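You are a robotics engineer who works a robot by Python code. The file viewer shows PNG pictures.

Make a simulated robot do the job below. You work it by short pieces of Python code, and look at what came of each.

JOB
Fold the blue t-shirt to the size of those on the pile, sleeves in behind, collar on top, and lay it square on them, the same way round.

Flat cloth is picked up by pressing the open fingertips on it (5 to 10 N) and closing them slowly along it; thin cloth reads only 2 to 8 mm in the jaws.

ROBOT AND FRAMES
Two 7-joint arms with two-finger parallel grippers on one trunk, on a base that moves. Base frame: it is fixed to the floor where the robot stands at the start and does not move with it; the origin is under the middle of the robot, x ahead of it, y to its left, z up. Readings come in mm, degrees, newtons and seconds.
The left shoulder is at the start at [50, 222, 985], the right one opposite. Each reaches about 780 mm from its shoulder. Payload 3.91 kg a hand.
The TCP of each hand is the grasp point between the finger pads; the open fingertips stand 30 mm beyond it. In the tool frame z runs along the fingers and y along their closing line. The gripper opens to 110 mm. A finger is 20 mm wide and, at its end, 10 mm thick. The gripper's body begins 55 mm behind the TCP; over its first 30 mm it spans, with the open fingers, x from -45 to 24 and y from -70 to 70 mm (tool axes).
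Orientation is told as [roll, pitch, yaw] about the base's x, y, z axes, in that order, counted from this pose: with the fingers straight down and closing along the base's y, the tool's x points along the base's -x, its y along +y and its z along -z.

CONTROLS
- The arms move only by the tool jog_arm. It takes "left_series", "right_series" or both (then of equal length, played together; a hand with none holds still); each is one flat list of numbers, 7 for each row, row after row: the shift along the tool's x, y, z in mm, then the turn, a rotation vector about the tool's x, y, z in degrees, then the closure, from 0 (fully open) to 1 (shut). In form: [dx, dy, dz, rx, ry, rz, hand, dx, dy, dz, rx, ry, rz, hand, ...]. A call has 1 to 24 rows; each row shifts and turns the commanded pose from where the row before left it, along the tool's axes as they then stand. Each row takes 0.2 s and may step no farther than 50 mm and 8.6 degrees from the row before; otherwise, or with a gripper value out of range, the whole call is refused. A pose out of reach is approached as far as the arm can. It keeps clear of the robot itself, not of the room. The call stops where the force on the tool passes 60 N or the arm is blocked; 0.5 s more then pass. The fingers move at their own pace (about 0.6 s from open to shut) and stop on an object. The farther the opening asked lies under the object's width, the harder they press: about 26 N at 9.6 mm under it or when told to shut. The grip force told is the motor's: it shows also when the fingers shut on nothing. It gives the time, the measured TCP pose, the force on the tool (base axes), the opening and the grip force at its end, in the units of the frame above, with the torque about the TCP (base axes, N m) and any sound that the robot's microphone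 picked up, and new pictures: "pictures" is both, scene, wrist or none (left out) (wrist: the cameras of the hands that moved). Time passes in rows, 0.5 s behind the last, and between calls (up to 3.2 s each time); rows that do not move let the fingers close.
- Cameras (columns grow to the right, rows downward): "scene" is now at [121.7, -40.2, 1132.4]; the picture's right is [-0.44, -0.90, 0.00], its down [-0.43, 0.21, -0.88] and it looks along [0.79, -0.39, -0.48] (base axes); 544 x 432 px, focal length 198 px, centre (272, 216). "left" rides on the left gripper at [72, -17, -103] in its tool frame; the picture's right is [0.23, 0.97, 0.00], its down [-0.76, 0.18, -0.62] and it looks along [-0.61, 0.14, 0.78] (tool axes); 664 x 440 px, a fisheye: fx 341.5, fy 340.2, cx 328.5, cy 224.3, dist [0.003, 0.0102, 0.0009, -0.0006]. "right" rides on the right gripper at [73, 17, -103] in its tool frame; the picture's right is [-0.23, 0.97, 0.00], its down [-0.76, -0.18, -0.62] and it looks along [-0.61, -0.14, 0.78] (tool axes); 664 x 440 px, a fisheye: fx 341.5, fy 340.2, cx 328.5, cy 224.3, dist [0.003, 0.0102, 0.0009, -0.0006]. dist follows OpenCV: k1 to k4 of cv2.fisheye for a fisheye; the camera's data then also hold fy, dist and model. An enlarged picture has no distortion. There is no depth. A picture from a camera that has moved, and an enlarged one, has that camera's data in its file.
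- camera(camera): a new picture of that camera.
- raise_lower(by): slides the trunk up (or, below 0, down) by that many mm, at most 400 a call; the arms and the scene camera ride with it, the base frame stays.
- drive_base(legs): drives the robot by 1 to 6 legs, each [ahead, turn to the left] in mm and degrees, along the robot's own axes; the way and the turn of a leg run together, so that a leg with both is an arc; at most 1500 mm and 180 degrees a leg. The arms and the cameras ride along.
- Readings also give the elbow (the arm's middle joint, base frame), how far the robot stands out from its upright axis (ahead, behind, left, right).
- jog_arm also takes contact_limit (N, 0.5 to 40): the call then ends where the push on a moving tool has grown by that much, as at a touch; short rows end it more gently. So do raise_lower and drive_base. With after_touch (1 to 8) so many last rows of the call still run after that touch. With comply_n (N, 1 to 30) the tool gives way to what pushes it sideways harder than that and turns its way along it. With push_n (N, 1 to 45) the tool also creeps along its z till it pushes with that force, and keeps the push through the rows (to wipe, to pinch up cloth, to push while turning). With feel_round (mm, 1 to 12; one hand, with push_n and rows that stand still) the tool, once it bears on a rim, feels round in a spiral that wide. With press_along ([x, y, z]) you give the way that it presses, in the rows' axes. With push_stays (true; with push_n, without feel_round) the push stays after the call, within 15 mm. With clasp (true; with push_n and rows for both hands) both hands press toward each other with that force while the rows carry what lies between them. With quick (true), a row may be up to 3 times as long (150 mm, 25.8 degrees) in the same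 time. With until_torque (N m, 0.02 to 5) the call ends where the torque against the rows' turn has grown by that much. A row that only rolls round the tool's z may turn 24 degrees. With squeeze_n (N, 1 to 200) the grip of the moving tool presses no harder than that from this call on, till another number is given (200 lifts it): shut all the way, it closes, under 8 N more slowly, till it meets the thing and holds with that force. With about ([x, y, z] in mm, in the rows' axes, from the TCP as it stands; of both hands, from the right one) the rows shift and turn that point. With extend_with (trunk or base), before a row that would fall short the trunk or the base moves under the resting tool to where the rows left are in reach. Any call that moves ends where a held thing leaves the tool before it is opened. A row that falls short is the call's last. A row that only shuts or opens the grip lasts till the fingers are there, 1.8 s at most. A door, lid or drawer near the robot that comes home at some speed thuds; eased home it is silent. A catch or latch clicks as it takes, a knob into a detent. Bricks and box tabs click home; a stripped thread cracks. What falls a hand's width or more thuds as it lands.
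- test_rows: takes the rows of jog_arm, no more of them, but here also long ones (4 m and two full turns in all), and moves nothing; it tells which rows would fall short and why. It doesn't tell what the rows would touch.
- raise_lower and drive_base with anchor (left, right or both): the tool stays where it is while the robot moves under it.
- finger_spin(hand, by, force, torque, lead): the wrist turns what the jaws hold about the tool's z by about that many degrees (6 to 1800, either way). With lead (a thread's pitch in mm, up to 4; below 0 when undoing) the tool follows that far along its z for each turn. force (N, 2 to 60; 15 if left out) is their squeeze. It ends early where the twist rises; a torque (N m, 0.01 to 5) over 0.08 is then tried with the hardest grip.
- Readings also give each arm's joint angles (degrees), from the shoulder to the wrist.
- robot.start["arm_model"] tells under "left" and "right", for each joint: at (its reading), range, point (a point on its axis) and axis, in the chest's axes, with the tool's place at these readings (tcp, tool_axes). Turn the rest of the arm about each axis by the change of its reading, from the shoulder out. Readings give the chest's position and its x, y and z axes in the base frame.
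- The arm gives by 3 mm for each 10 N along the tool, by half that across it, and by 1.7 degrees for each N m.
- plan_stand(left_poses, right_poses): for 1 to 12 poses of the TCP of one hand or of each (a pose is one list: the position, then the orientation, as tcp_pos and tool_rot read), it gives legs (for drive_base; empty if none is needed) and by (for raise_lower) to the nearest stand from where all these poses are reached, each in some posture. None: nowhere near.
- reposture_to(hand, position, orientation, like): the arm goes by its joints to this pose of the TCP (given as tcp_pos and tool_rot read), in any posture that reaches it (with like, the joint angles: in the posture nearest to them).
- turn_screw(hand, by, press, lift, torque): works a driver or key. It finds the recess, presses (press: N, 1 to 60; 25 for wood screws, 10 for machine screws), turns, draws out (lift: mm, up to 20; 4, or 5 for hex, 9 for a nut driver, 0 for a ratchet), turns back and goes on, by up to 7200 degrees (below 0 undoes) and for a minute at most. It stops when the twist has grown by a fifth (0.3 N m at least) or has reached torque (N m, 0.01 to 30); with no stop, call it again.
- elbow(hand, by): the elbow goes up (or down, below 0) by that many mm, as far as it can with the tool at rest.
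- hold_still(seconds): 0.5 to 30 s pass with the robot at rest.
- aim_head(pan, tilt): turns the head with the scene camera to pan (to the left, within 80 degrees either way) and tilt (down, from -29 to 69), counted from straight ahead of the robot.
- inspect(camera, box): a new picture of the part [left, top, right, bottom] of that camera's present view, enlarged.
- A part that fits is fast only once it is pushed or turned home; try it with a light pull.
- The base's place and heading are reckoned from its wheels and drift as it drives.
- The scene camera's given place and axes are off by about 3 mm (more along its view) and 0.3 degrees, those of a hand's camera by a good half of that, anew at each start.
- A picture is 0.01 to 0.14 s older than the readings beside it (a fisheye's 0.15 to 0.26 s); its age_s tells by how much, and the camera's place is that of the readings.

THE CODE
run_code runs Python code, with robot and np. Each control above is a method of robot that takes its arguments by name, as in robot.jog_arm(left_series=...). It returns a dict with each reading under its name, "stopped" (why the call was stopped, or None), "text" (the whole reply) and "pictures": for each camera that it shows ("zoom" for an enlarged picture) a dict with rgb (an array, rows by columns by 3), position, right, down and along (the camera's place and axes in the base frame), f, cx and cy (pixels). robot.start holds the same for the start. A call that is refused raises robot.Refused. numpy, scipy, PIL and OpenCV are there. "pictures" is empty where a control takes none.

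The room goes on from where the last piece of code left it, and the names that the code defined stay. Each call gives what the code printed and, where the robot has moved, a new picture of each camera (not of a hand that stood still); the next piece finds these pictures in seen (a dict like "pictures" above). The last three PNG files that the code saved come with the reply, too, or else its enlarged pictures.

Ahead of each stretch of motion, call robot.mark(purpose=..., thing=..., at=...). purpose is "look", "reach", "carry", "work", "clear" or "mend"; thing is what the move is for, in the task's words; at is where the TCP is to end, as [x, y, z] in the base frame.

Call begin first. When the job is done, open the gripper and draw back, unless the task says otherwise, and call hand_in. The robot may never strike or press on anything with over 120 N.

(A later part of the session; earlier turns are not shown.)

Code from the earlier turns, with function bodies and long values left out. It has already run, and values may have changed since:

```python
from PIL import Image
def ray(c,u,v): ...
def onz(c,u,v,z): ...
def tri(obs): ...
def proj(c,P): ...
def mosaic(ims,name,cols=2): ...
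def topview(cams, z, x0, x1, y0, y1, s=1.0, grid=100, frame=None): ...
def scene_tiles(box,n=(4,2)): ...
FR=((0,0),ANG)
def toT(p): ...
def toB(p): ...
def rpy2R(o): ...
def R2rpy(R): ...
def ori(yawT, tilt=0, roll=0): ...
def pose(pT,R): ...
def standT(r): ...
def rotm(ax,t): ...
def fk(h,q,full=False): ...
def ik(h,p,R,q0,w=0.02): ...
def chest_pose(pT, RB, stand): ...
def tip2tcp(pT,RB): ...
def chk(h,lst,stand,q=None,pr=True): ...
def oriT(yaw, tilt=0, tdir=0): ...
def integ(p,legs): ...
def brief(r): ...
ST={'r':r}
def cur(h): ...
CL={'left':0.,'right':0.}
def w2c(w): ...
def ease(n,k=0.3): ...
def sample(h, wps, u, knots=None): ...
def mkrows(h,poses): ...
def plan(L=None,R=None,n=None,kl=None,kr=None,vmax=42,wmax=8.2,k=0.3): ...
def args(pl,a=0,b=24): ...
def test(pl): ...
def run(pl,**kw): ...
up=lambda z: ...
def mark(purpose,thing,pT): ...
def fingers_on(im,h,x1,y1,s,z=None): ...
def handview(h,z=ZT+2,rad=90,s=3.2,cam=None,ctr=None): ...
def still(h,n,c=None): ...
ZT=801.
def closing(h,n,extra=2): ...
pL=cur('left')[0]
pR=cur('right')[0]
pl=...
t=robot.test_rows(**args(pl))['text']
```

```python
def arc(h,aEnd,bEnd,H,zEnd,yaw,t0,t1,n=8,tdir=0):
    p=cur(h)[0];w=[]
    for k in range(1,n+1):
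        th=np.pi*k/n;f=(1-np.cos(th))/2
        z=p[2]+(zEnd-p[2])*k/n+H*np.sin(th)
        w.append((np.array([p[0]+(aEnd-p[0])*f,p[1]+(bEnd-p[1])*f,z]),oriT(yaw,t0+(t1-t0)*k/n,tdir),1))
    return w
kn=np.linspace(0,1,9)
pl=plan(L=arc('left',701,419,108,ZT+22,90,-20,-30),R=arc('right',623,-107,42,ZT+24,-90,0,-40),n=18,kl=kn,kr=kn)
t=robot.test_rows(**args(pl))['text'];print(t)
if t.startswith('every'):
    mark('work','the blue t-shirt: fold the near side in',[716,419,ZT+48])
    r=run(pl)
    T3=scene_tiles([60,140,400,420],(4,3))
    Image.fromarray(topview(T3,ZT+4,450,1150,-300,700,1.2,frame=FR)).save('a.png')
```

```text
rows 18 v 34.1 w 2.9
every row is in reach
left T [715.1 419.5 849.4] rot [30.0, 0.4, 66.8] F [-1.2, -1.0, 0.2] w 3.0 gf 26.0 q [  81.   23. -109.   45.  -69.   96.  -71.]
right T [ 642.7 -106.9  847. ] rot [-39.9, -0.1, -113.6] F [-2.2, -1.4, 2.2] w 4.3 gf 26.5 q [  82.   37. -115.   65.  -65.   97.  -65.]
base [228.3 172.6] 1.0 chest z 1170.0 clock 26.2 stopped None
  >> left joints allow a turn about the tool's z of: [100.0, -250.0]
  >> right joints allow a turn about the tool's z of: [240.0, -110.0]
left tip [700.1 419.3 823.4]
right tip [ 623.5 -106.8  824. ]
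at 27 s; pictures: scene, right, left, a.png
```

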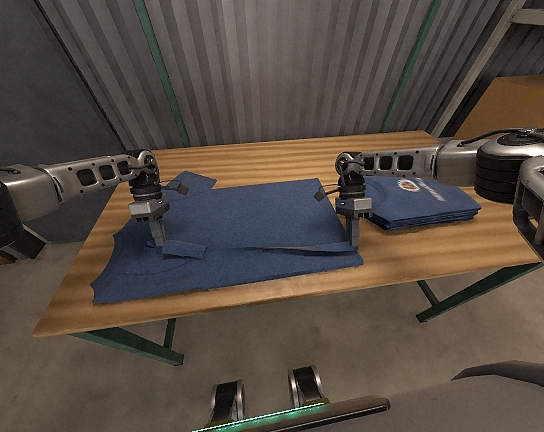

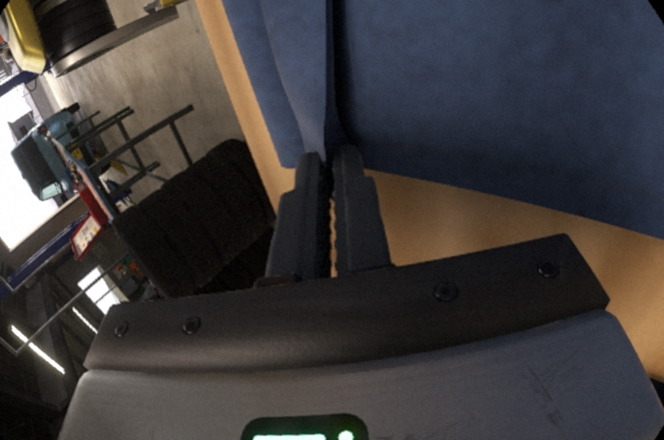

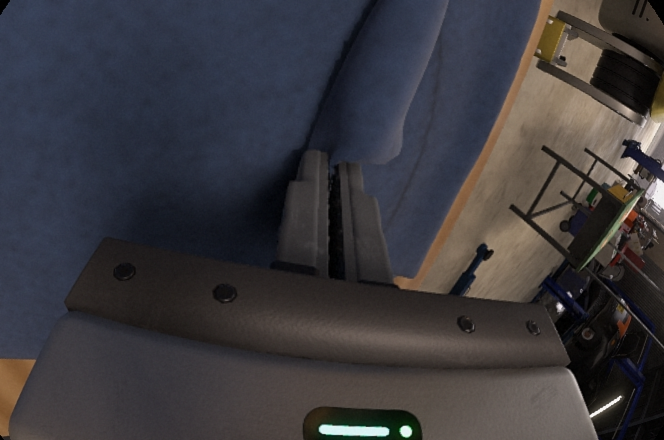

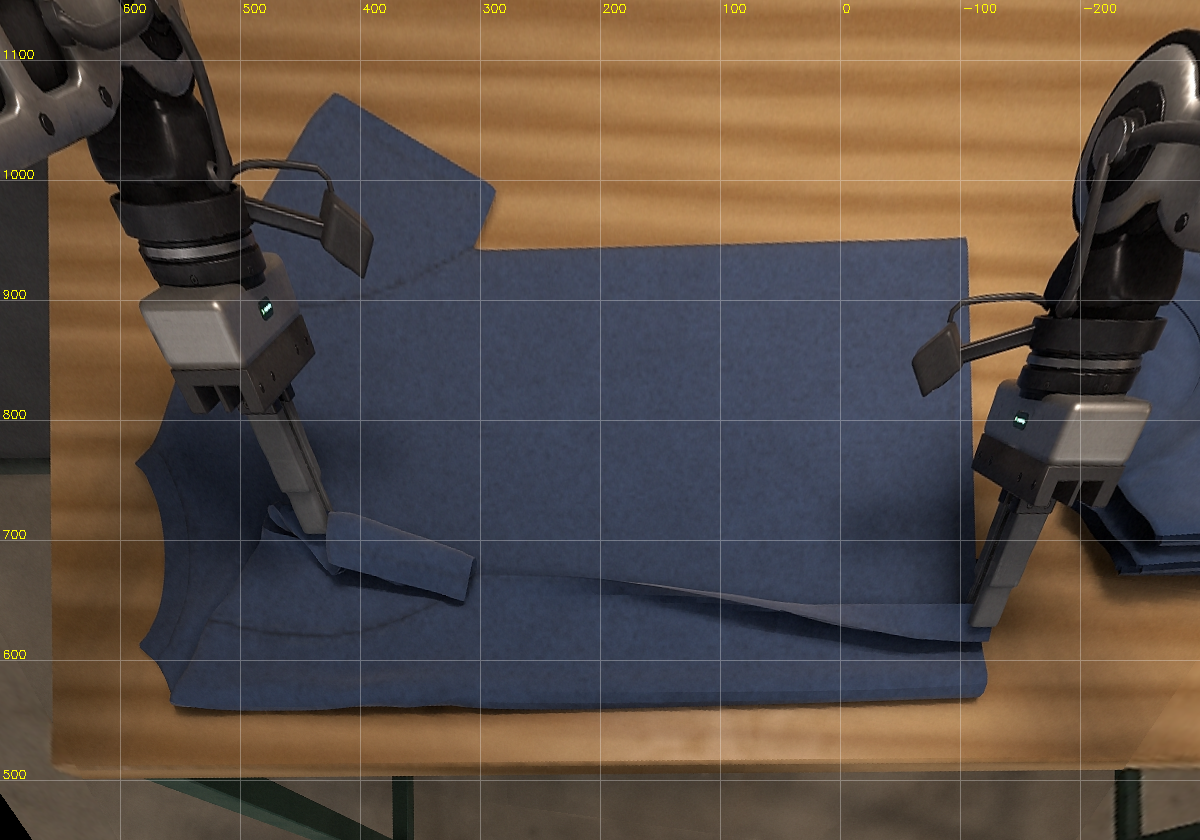

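```python
pL,RL=cur('left');pR,RR=cur('right')
zL=toT(RL[:,2]);zR=toT(RR[:,2])
a=pL+[-11,0,-4];b=pR+[-3,0,-1]
pl=plan(L=[(a,RL,1),(a,RL,w2c(26)),(a-zL*40,RL,w2c(32)),(np.array([760,420,ZT+130]),oriT(90,-12),w2c(45))],
        R=[(b,RR,1),(b,RR,w2c(22)),(b-zR*40,RR,w2c(28)),(np.array([700,-100,ZT+130]),oriT(-90,-15),w2c(40))],n=14,kl=[0,.1,.36,.64,1],kr=[0,.1,.36,.64,1],k=0.15)
t=robot.test_rows(**args(pl))['text'];print(t)
if t.startswith('every'):
    mark('clear','the blue t-shirt',[766,420,ZT+160])
    r=run(pl)
    T3=scene_tiles([60,140,400,420],(4,3))
    Image.fromarray(topview(T3,ZT+4,450,1150,-300,700,1.2,frame=FR)).save('a.png')
```

```text
rows 14 v 22.4 w 5.6
every row is in reach
left T [766.4 419.1 960.2] rot [11.9, -0.2, 66.8] F [-0.5, -0.8, -0.2] w 44.8 gf 0.0 q [  96.   30. -107.   59.  -73.   91.  -64.]
right T [ 707.9 -100.5  960.9] rot [-15.0, 0.1, -113.1] F [0.2, -0.1, -0.1] w 40.2 gf 0.0 q [ 100.   44. -111.   79.  -72.   90.  -57.]
base [228.3 172.6] 1.0 chest z 1170.9 clock 30.0 stopped None
  >> left joints allow a turn about the tool's z of: [110.0, -240.0]
  >> right joints allow a turn about the tool's z of: [240.0, -110.0]
left tip [760.2 419.2 930.8]
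right tip [ 700.1 -100.5  931.9]
at 30 s; pictures: scene, right, left, a.png
```

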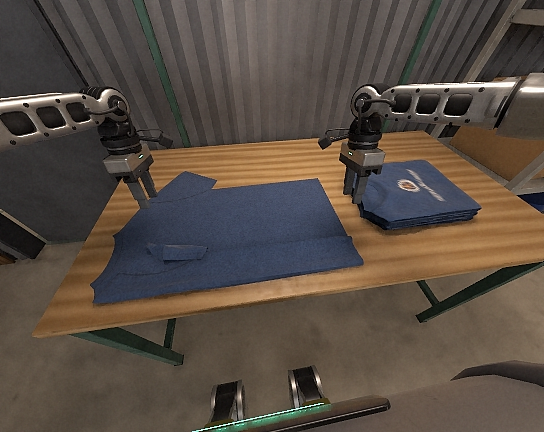

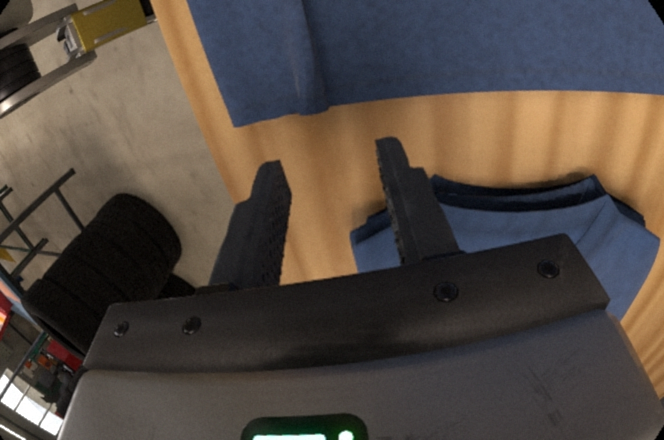

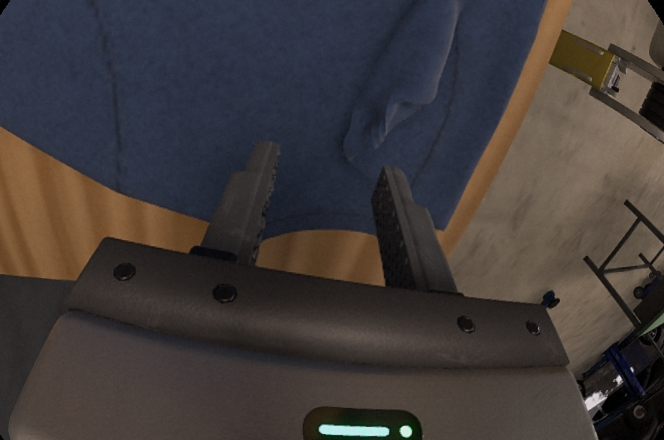

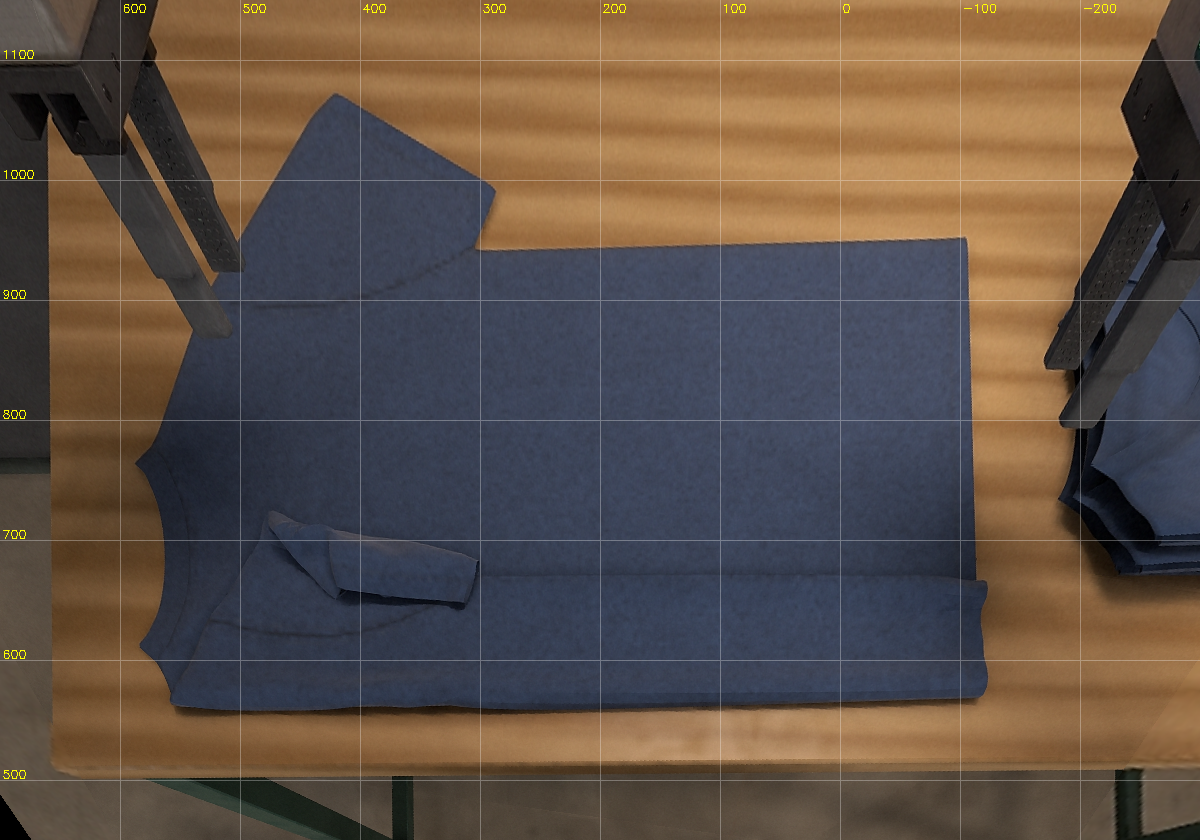

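```python
A=robot.inspect(camera='scene',box=[135,225,225,285])['pictures']['zoom']
B=robot.inspect(camera='left',box=[310,0,500,190])['pictures']['zoom']
C=robot.inspect(camera='right',box=[210,20,360,150])['pictures']['zoom']
D=robot.inspect(camera='scene',box=[310,220,380,280])['pictures']['zoom']
mosaic([A['rgb'],B['rgb'],D['rgb'],C['rgb']],'a.png')
Image.fromarray(topview([seen['right']],848,620,1020,-400,-100,2.2,grid=50,frame=FR)).save('b.png')
Image.fromarray(topview(scene_tiles([330,140,500,250],(2,2)),848,620,1020,-600,-100,2.2,grid=50,frame=FR)).save('c.png')
print(toT(seen['right']['position']),toT(A['position']),toT(seen['left']['position']))
```

```text
[ 749.50714707  -27.25887907 1058.        ] [ 348.49197605  160.86342851 1289.        ] [ 805.22471772  348.74438199 1058.6       ]
at 30 s; pictures: a.png, b.png, c.png
```

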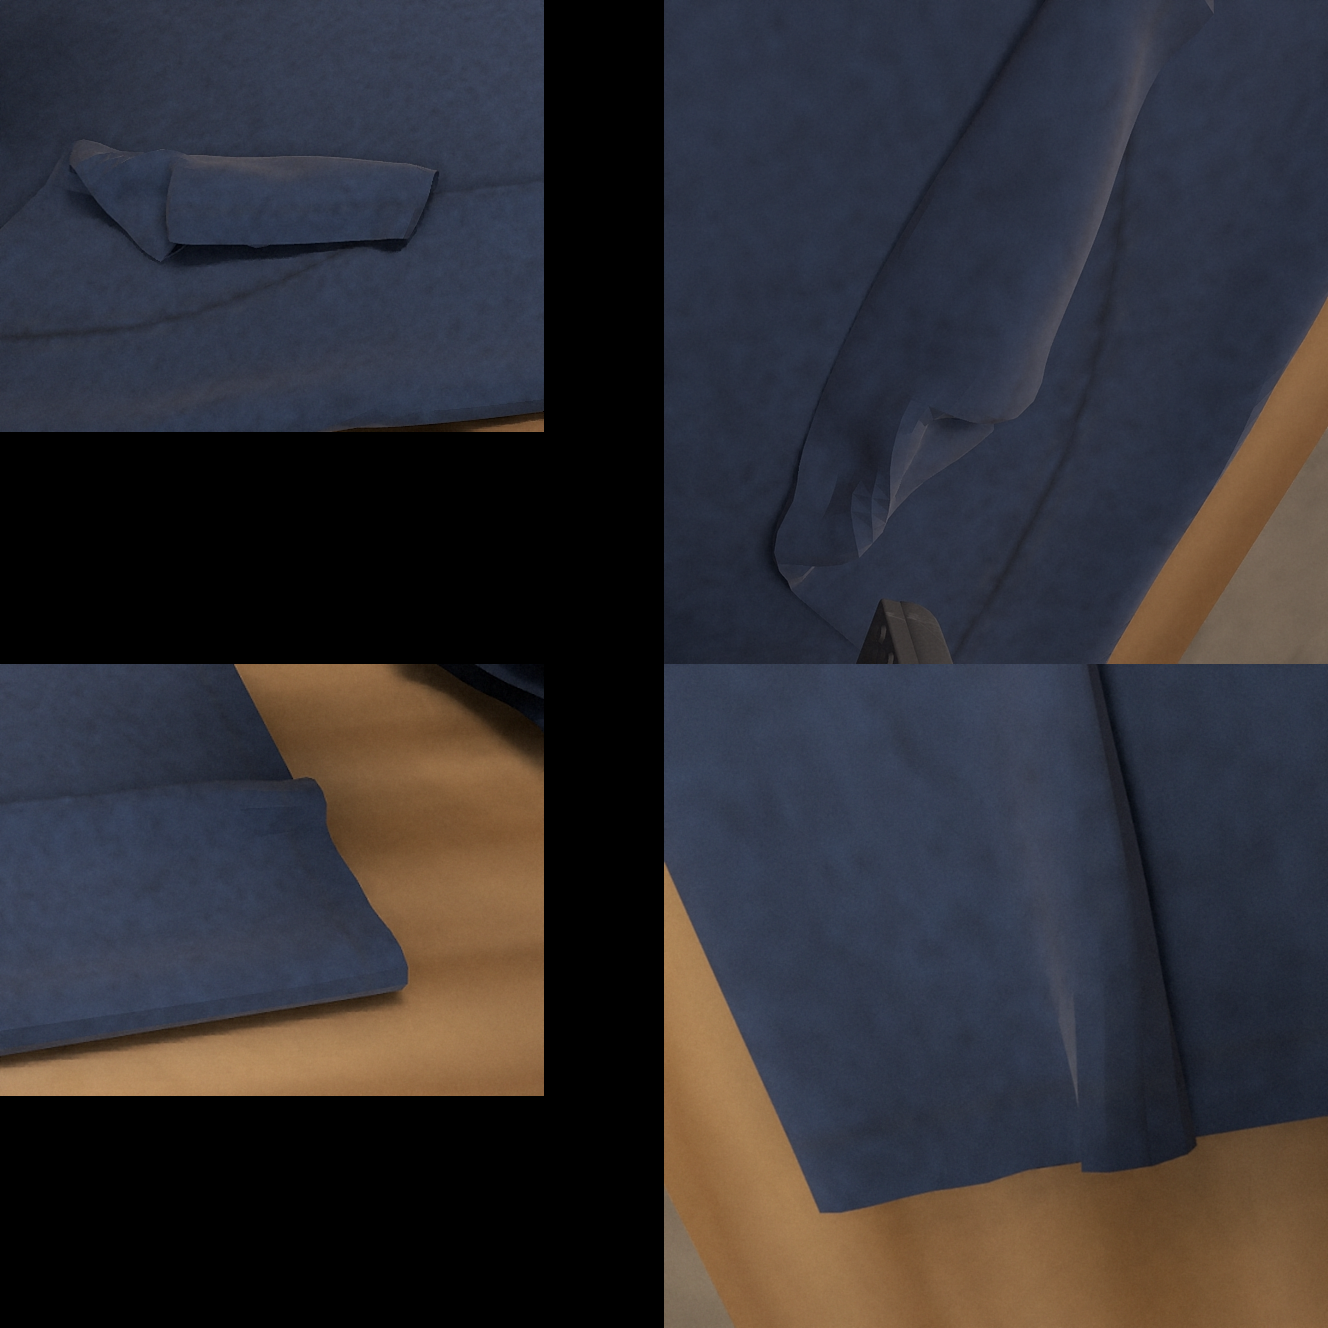

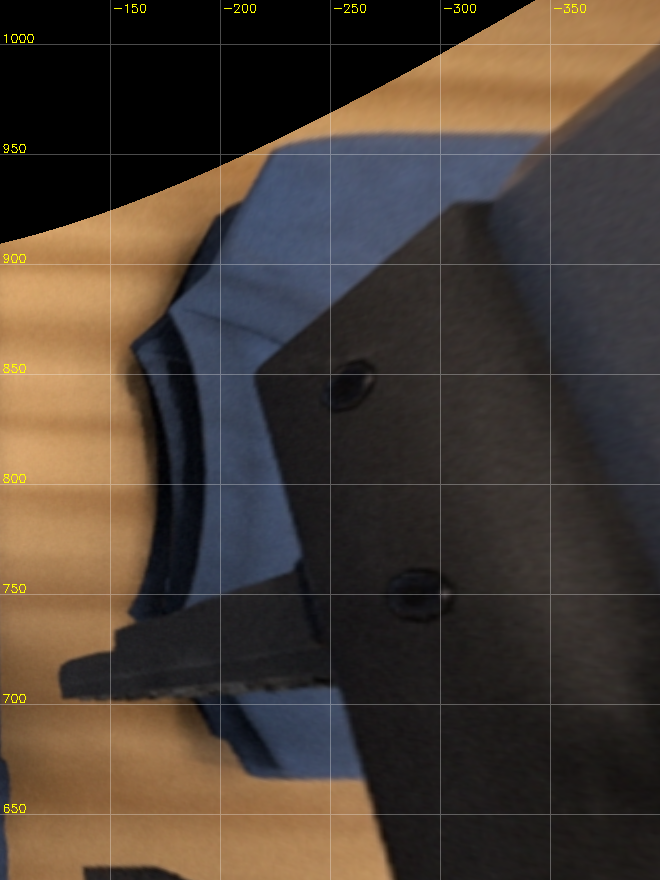

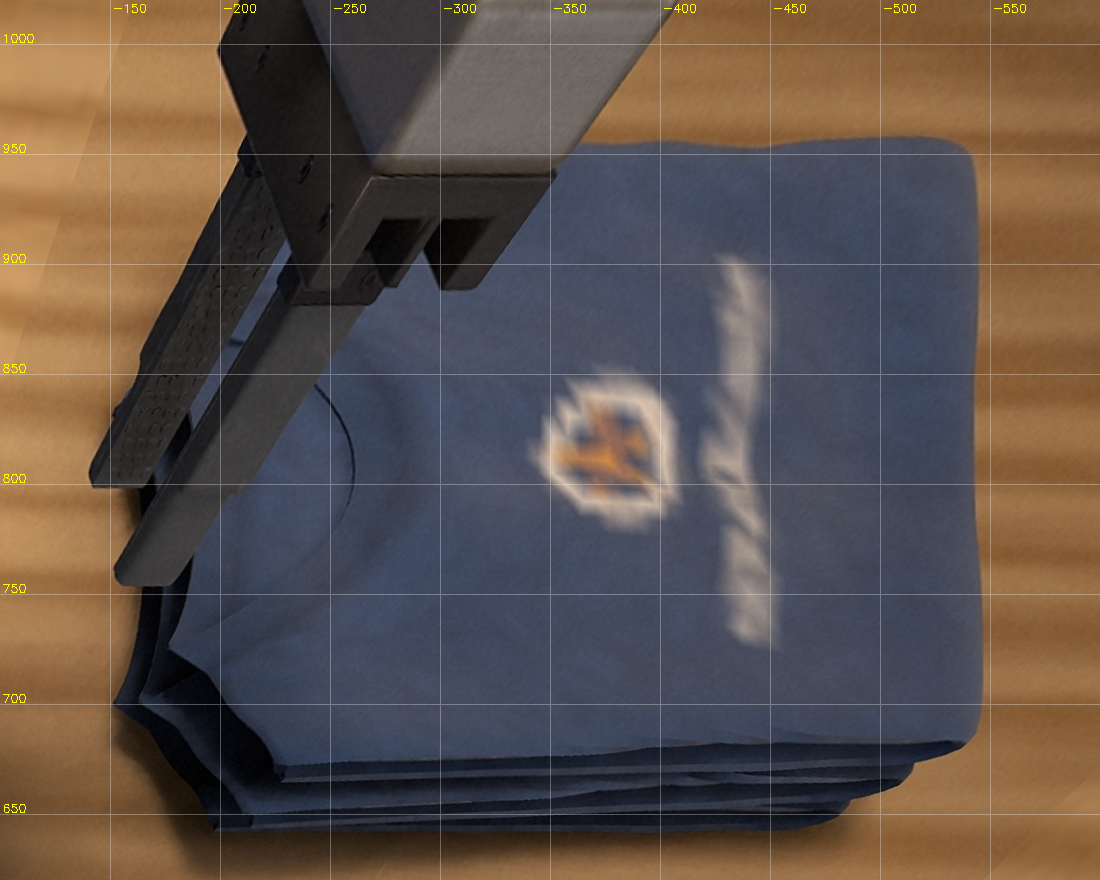

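```python
for n,o in dict(tip=[(A,162,261),(B,993-664,432)],top=[(A,76,143),(B,785-664,570)],mid=[(A,170,236),(B,1020-664,418)]).items():
    p,e=tri(o);print(n,toT(p).round(1),e)
p,e=tri([(D,318,784),(C,1196-664,1143-664)]) if False else tri([(D,313,780-664),(C,1196-664,1143-664)]);print('hem flap corner',toT(p),e)
p,e=tri([(D,407,975-664),(C,821-664,1212-664)]);print('hem fold',toT(p),e)
Image.fromarray(topview([B],ZT+15,600,760,280,500,4,grid=20,frame=FR)).save('a.png')
Image.fromarray(topview([A],ZT+15,600,760,280,500,4,grid=20,frame=FR)).save('b.png')
K=robot.inspect(camera='scene',box=[195,345,345,432])['pictures']['zoom'];Image.fromarray(K['rgb']).save('c.png')
c=seen['scene']
for z in (500,560,620,680): print(z,toT(onz(c,228,382,z)).round(),toT(onz(c,303,368,z)).round())
```

```text
tip [650.4 420.6 806.6] [1.3, 1.3]
top [710.7 467.6 821.4] [2.2, 2.2]
mid [653.  411.2 822. ] [0.9, 0.9]
hem flap corner [ 661.70348812 -116.89975966  809.6       ] [1.5, 1.5]
hem fold [ 571.16912269 -117.78218578  811.5       ] [1.0, 1.0]
500 [393. 290. 500.] [395.  55. 500.]
560 [389. 280. 560.] [391.  63. 560.]
620 [386. 271. 620.] [388.  71. 620.]
680 [383. 261. 680.] [384.  79. 680.]
at 30 s; pictures: a.png, b.png, c.png
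```

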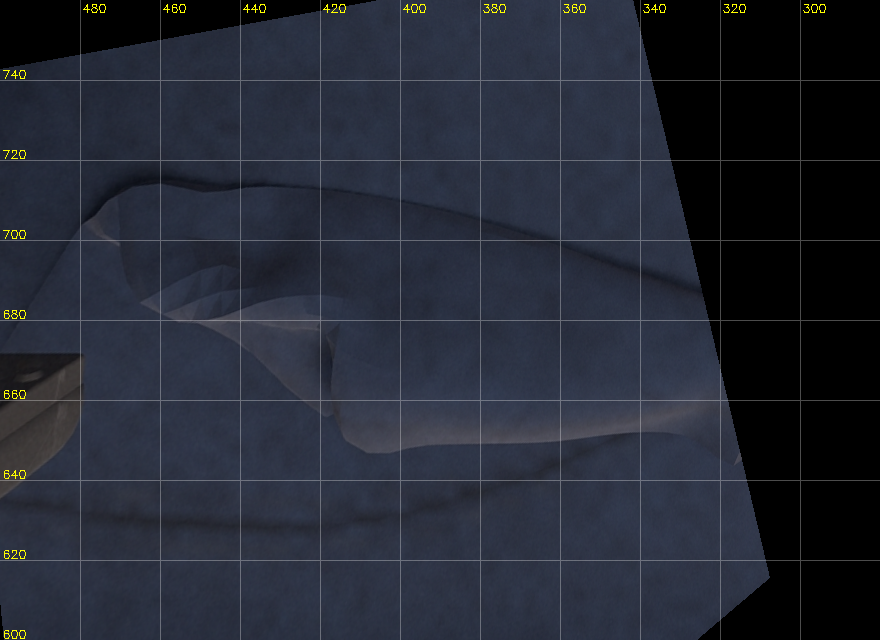

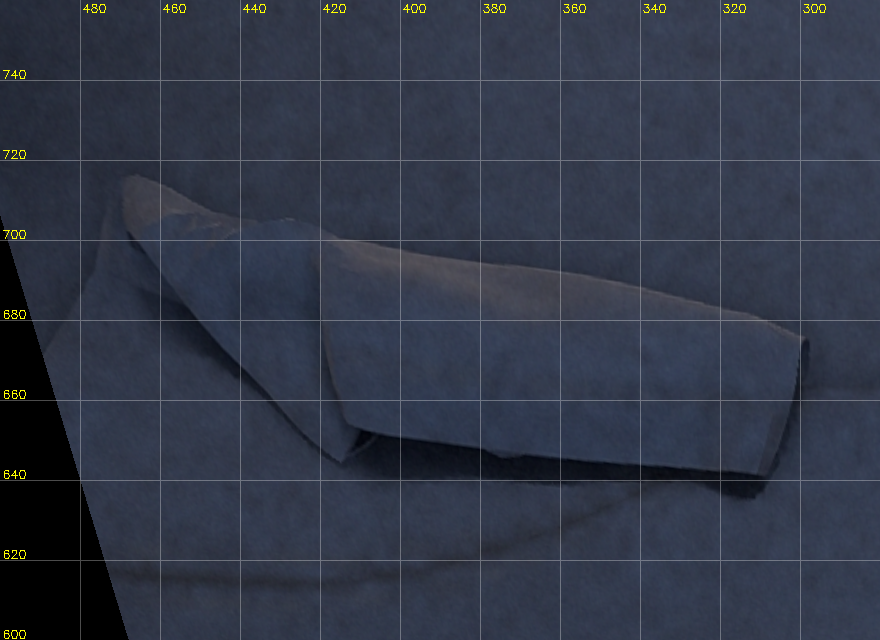

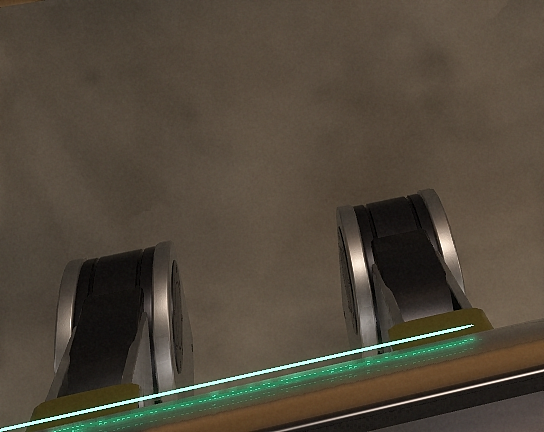

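```python
O=oriT(90)
pl=plan(L=[([660,402,ZT+60],O,1),([626,398,ZT+22],O,1),([632,398,ZT+7.5],O,1),([700,400,ZT+7.5],O,1),([775,402,ZT+9],O,1),([795,402,ZT+35],O,1),([795,402,ZT+75],O,1)],
        n=24,kl=[0,.2,.29,.36,.58,.84,.92,1],k=0.12)
t=robot.test_rows(**args(pl))['text'];print(t)
if t.startswith('every'):
    mark('mend','the blue t-shirt: smooth the near sleeve',[795,402,ZT+105])
    r=run(pl)
    T3=scene_tiles([60,140,400,420],(4,3))
    Image.fromarray(topview(T3,ZT+4,450,1150,-300,700,1.2,frame=FR)).save('a.png')
```

```text
rows 24 v 29.1 w 2.7
every row is in reach
left T [795.5 401.9 906.4] rot [0.1, 0.3, 66.7] F [-0.9, -0.8, -0.5] w 0.0 gf 21.0 q [  90.   29. -106.   61.  -82.   76.  -60.]
right T [707.5 -99.9 960.5] rot [-15.1, 0.1, -113.1] F [-0.5, -0.6, -0.6] w 40.2 gf 0.1 q [ 100.   44. -111.   79.  -72.   90.  -57.]
base [228.3 172.6] 1.0 chest z 1171.1 clock 35.1 stopped None
  >> left joints allow a turn about the tool's z of: [110.0, -230.0]
left tip [795.4 401.8 876.4]
at 35 s; pictures: scene, left, a.png
```

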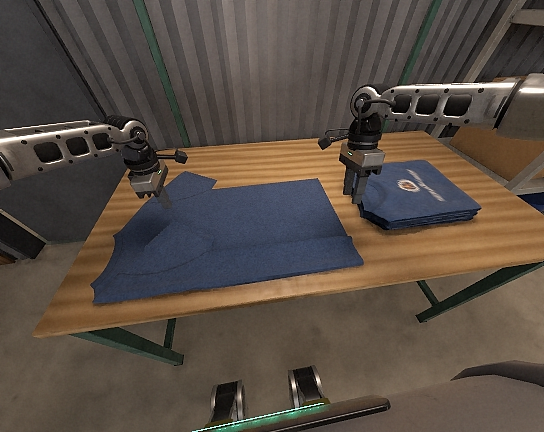

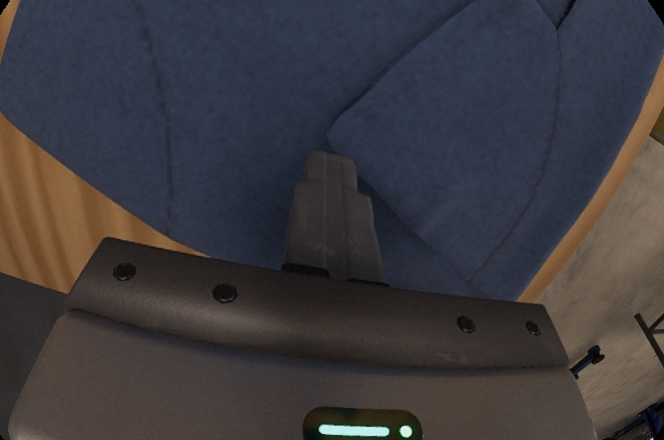

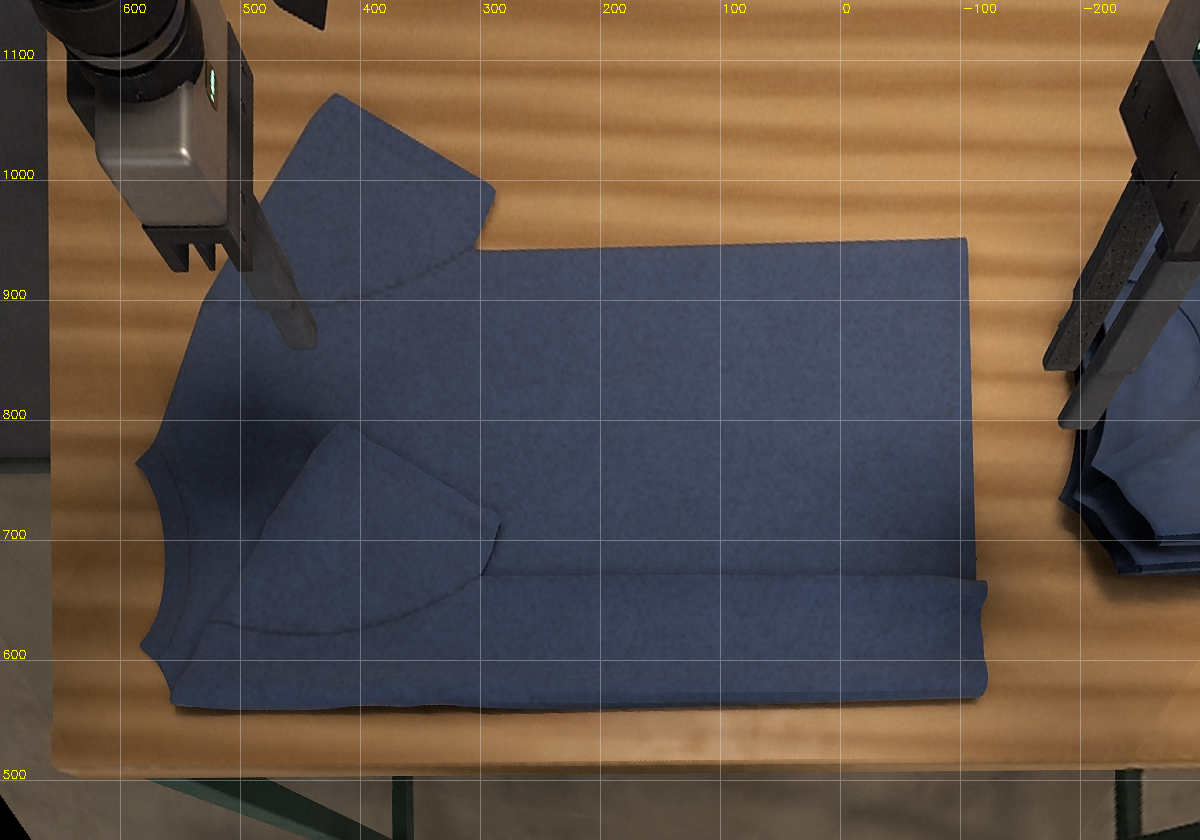

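```python
for z in (600,700,780,900,1000): print(z,[toT(onz(K,u,v,z)).round()[:2]-[228.3,172.6] for u,v in [(430,313),(90,393),(390,200),(300,362)]])
for aL in (1000,1040,1080,1120,1160,1200):
    rr=robot.plan_stand(left_poses=[pose([aL,420,831],oriT(0,0))],right_poses=[pose([aL-100,-100,831],oriT(-90))])
    print(aL,rr['legs'],rr['by'])
qL=np.array(ST['r']['left_joint angles']);qR=np.array(ST['r']['right_joint angles'])
for sa in (370,380,390):
  for cz in (1171,1100):
    st=(sa,175,1,cz)
    print(st,'L yaw0 tilt',[round(chk('left',[([1050,418,ZT],oriT(0,t))],st,qL,False)) for t in (15,20,25,30,35)],
      'R',round(chk('right',[([938,-95,ZT],oriT(-90))],st,qR,False)),
      'Lend',[round(chk('left',[([630,418,ZT+20],oriT(0,t))],st,qL,False)) for t in (20,30,40,50)],
      'Rend',[round(chk('right',[([780,-95,ZT+20],oriT(-90,t))],st,qR,False)) for t in (30,45)])
```

```text
600 [array([  94.7, -115.6]), array([ 87.7, 120.4]), array([ 160.7, -102.6]), array([ 83.7, -20.6])]
700 [array([  98.7, -100.6]), array([ 92.7, 101.4]), array([154.7, -89.6]), array([ 88.7, -19.6])]
780 [array([101.7, -88.6]), array([96.7, 85.4]), array([149.7, -78.6]), array([ 92.7, -18.6])]
900 [array([105.7, -70.6]), array([101.7,  62.4]), array([142.7, -62.6]), array([ 99.7, -16.6])]
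1000 [array([109.7, -55.6]), array([106.7,  43.4]), array([136.7, -49.6]), array([104.7, -15.6])]
1000 [[150.0, 0.0], [0.0, -15.0]] -300.0
1040 None None
1080 None None
1120 None None
1160 None None
1200 None None
(370, 175, 1, 1171) L yaw0 tilt [12, 0, 0, 0, 0] R 0 Lend [30, 43, 41, 84] Rend [0, 14]
(370, 175, 1, 1100) L yaw0 tilt [2, 0, 0, 0, 0] R 0 Lend [61, 84, 95, 105] Rend [0, 1]
(380, 175, 1, 1171) L yaw0 tilt [5, 0, 0, 0, 0] R 0 Lend [37, 48, 75, 86] Rend [0, 14]
(380, 175, 1, 1100) L yaw0 tilt [0, 0, 0, 0, 0] R 0 Lend [68, 91, 99, 110] Rend [0, 2]
(390, 175, 1, 1171) L yaw0 tilt [0, 0, 0, 0, 0] R 0 Lend [43, 52, 79, 89] Rend [0, 13]
(390, 175, 1, 1100) L yaw0 tilt [0, 0, 0, 0, 0] R 0 Lend [75, 98, 102, 114] Rend [0, 9]
at 35 s; pictures: scene
```

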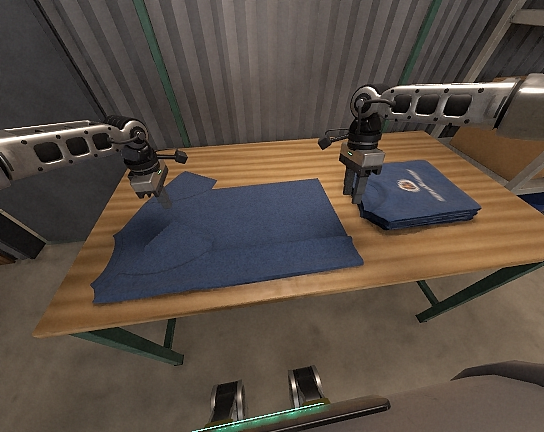

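```python
mark('reach','the blue t-shirt: far sleeve and hem corner',[950,404,ZT+105])
r=robot.drive_base(legs=[[155,0]]);ST['r']=r;brief(r)
T4=scene_tiles([30,130,460,420],(4,3))
Image.fromarray(topview(T4,ZT+1,450,1150,-300,700,1.2,frame=FR)).save('a.png')
cl=robot.camera(camera='left')['pictures']['left'];cr=robot.camera(camera='right')['pictures']['right']
mosaic([handview('left',z=802,cam=cl,rad=150,s=2,ctr=[990,400]),handview('right',z=802,cam=cr,rad=150,s=2,ctr=[900,-60])],'b.png')
```

```text
left T [948.2 405.6 905.7] rot [0.1, 0.2, 66.8] F [0.7, -0.1, -1.3] w 0.0 gf 20.2 q [  90.   29. -106.   61.  -82.   76.  -60.]
right T [861.5 -96.4 960.3] rot [-15.1, 0.1, -113.0] F [-0.1, -0.8, -0.9] w 40.2 gf 0.1 q [ 100.   44. -111.   79.  -72.   90.  -57.]
base [384.3 174.3] 1.0 chest z 1171.1 clock 36.8 stopped None
at 37 s; pictures: scene, right, left, a.png, b.png
```

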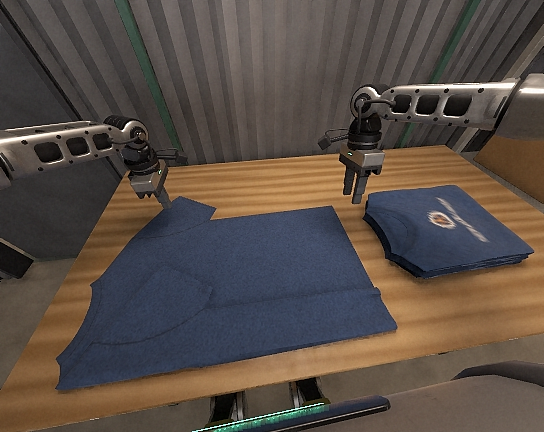

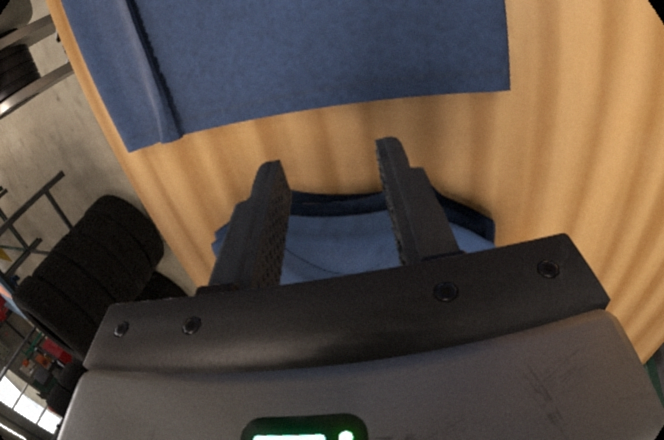

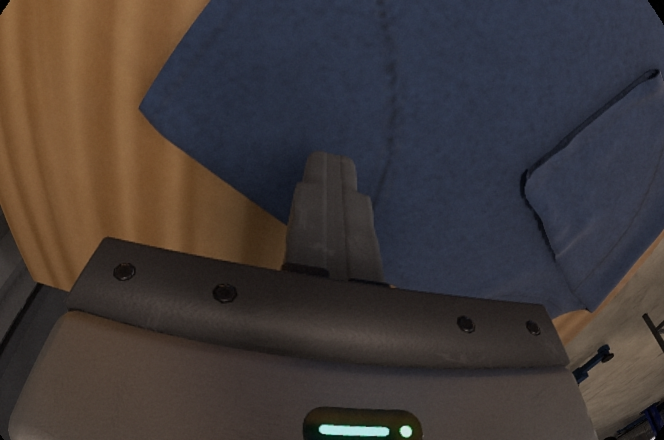

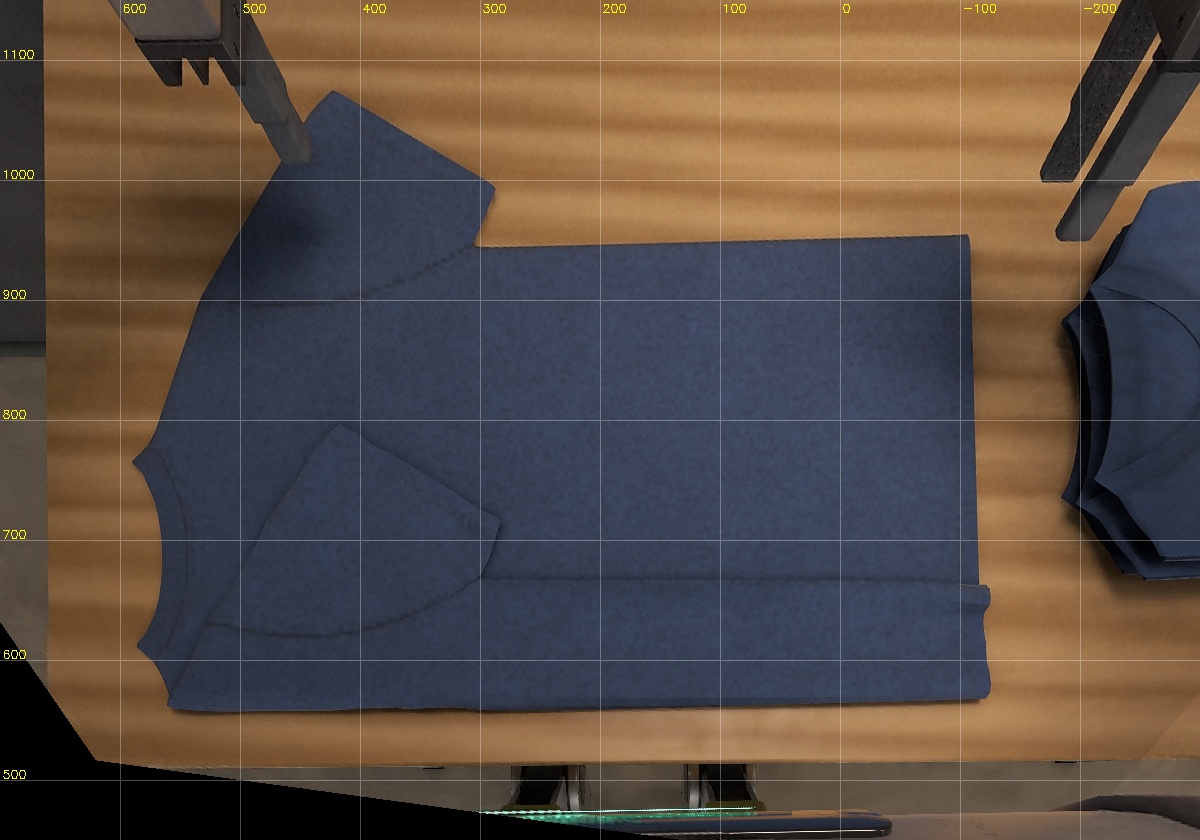

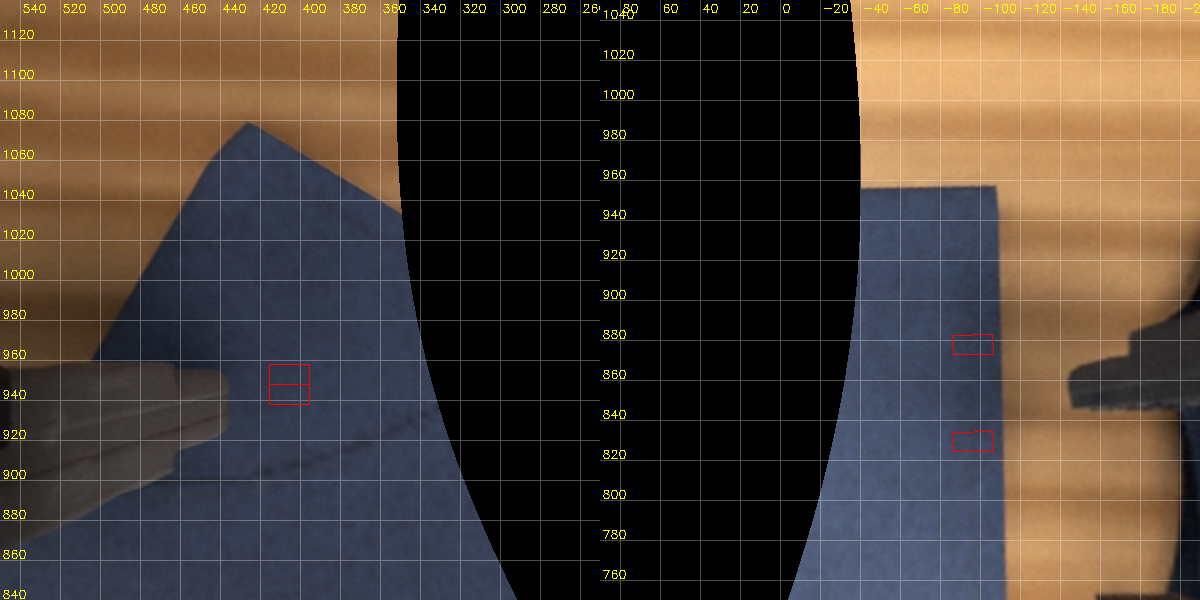

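```python
GL=np.array([1032.4,400,ZT+1+4.2]);GR=np.array([932,-94,ZT+1]);OL=oriT(58.7,25,58.7)
pl=plan(L=[(GL+[-10,-3,32],oriT(62,22,58.7),w2c(38)),(GL+up(8),OL,w2c(38))],R=[(GR+[-6,0,40],oriT(-89,-2),w2c(37)),(GR+up(8),oriT(-88.6),w2c(37))],kl=[0,.72,1],kr=[0,.72,1],n=9)
test(pl)
pl2=plan(L=[(GL+[-10,-3,32],oriT(62,22,58.7),w2c(38)),(GL+up(-6),OL,w2c(38))],n=9,kl=[0,.72,1]);test(pl2)
q=np.array(ST['r']['left_joint angles'])
for cz in (1171,1140,1110):
    print(cz);chk('left',[(GL,OL),([850,400,ZT+130],oriT(90,15)),([720,400,ZT+100],oriT(110,15)),([675,402,ZT+20],oriT(120,20,30)),([600,380,ZT+10],oriT(120,0,30))],(384,174,1,cz),q)
```

```text
rows 9 v 23.1 w 7.1
every row is in reach
rows 9 v 17.2 w 7.1
every row is in reach
1171
left [1032.  400.  806.] err 0.1 [  78.    1. -117.   21.  -95.   66.  -93.] elbow [340. 208. -70.]
left [850. 400. 931.] err 0.0 [  99.   53. -106.  111. -101.   71.  -30.] elbow [244. 447.  25.]
left [720. 400. 901.] err 0.0 [  94.   66. -109.  140. -116.   75.    7.] elbow [187. 487.   2.]
left [675. 402. 821.] err 1.0 [  77.   56. -117.  141. -142.   84.   34.] elbow [224. 459. -51.]
left [600. 380. 811.] err 10.0 [  79.   59. -120.  141. -124.   72.   28.] elbow [211. 470. -42.]
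1140
left [1032.  400.  806.] err 0.0 [  83.    5. -117.   31.  -96.   69.  -89.] elbow [345. 230. -44.]
left [850. 400. 931.] err 0.0 [ 104.   53. -107.  111.  -97.   74.  -31.] elbow [241. 447.  42.]
left [720. 400. 901.] err 0.0 [ 101.   67. -109.  141. -109.   77.    5.] elbow [184. 488.  20.]
left [675. 402. 821.] err 15.6 [  89.   53. -122.  141. -131.   83.   35.] elbow [242. 450. -13.]
left [600. 380. 811.] err 23.7 [  93.   57. -127.  141. -112.   69.   26.] elbow [228. 462.  -2.]
1110
left [1032.  400.  806.] err 0.0 [  87.    7. -117.   36.  -96.   71.  -88.] elbow [347. 242. -23.]
left [850. 400. 931.] err 0.0 [ 108.   53. -106.  111.  -93.   76.  -33.] elbow [238. 447.  57.]
left [720. 400. 901.] err 0.2 [ 108.   67. -108.  141. -102.   79.    4.] elbow [179. 489.  35.]
left [675. 402. 821.] err 26.0 [  99.   51. -123.  141. -120.   81.   34.] elbow [248. 444.  21.]
left [600. 380. 811.] err 33.8 [ 103.   55. -129.  141. -101.   68.   23.] elbow [231. 458.  29.]
at 37 s; pictures: scene
```

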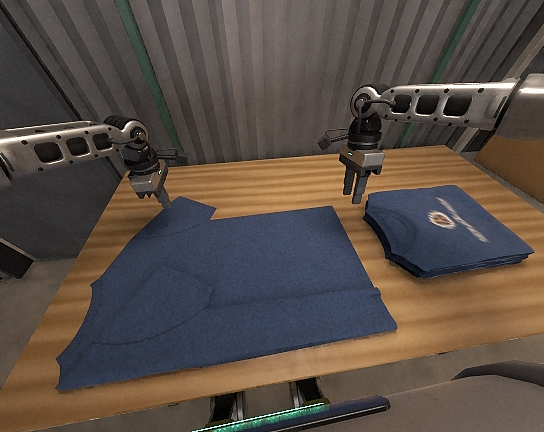

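```python
pl=plan(L=[(GL+[-10,-3,32],oriT(62,22,58.7),w2c(38)),(GL+up(4)-4*toT(OL[:,2])*[1,1,0],OL,w2c(38))],R=[(GR+[-6,0,40],oriT(-89,-2),w2c(37)),(GR+up(4),oriT(-88.6),w2c(37))],kl=[0,.72,1],kr=[0,.72,1],n=9)
mark('reach','the blue t-shirt: far sleeve and hem corner',tip2tcp(GL,OL))
r=run(pl)
r=run({h:still(h,5) for h in ('left','right')},push_n=7)
cl=robot.camera(camera='left')['pictures']['left'];cr=robot.camera(camera='right')['pictures']['right']
mosaic([handview('left',z=802,cam=cl),handview('right',z=802,cam=cr)],'c.png')
```

```text
rows 9 v 22.7 w 7.1
left T [1025.5  387.   837.9] rot [0.3, -25.1, 35.5] F [0.1, -0.5, -0.6] w 37.8 gf 0.0 q [  78.    1. -116.   21.  -97.   67.  -92.]
right T [932.2 -94.2 835.8] rot [0.1, -0.1, -112.0] F [-1.0, -1.0, 1.7] w 37.0 gf 0.1 q [  85.   36. -111.   65.  -83.   66.  -62.]
base [384.8 174.3] 1.0 chest z 1171.1 clock 39.0 stopped None
  >> left joints allow a turn about the tool's z of: [80.0, -260.0]
  >> right joints allow a turn about the tool's z of: [240.0, -110.0]
left tip [1031.9  397.9  810.7]
right tip [932.2 -94.2 805.8]
left T [1027.5  389.9  834.6] rot [0.0, -25.2, 35.7] F [-2.2, -0.7, 6.2] w 37.8 gf 0.0 q [  76.   -2. -115.   14.  -96.   66.  -96.]
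right T [932.1 -94.  833.1] rot [0.0, -0.1, -112.1] F [-2.2, -0.9, 7.5] w 37.3 gf 0.3 q [  84.   36. -111.   64.  -83.   66.  -63.]
base [384.8 174.3] 1.0 chest z 1171.3 clock 40.1 stopped None
  >> left joints allow a turn about the tool's z of: [80.0, -260.0]
  >> right joints allow a turn about the tool's z of: [240.0, -110.0]
left tip [1034.   400.9  807.5]
right tip [932.1 -94.  803.1]
at 40 s; pictures: scene, right, left, c.png
```

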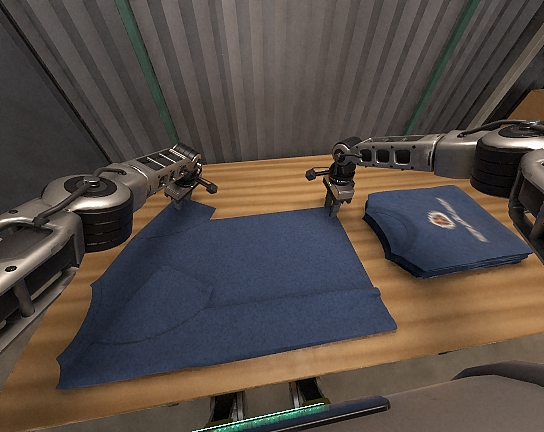

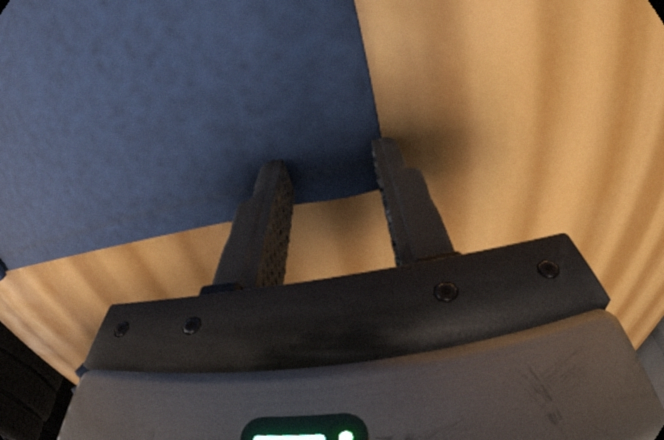

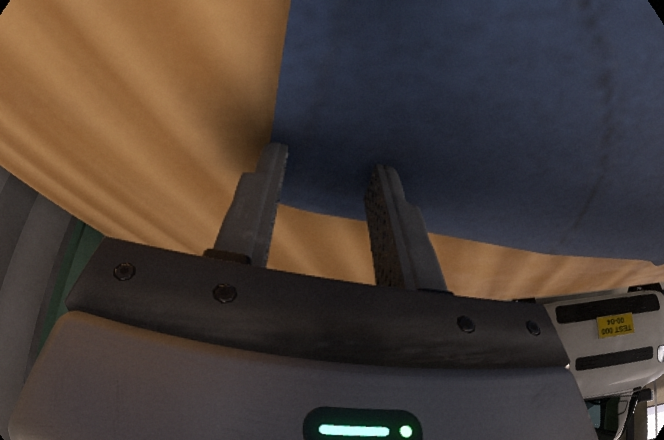

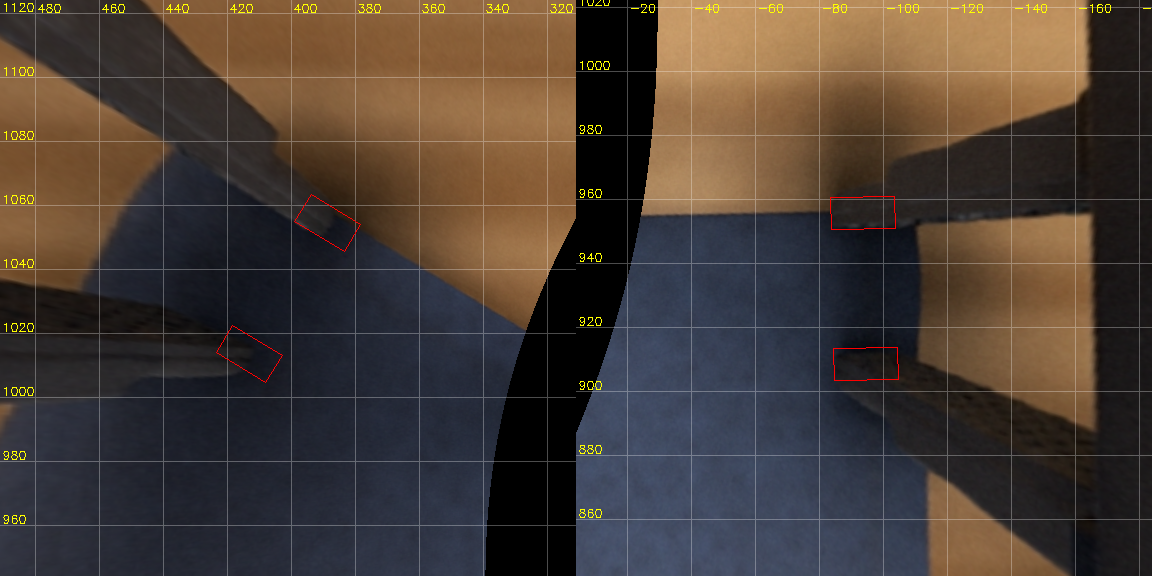

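```python
mark('work','the blue t-shirt: pinch far sleeve and hem corner',toT(r['left_tcp_pos']))
r=run({h:closing(h,8) for h in ('left','right')},push_n=7)
T4=scene_tiles([30,130,460,420],(4,3))
Image.fromarray(topview(T4,ZT+1,450,1150,-300,700,1.2,frame=FR)).save('a.png')
```

```text
left T [1027.5  390.7  834.5] rot [-0.2, -25.3, 35.6] F [-0.9, -1.6, 6.8] w 3.5 gf 26.0 q [  77.   -1. -115.   17.  -97.   66.  -95.]
right T [932.3 -93.8 833.3] rot [0.0, 0.0, -111.8] F [-1.1, 0.2, 7.7] w 6.2 gf 3.6 q [  84.   36. -111.   64.  -83.   66.  -63.]
base [384.8 174.3] 1.0 chest z 1171.1 clock 48.5 stopped None
  >> left joints allow a turn about the tool's z of: [80.0, -260.0]
  >> right joints allow a turn about the tool's z of: [240.0, -110.0]
left tip [1034.2  401.6  807.4]
right tip [932.3 -93.8 803.3]
at 49 s; pictures: scene, right, left, a.png
```

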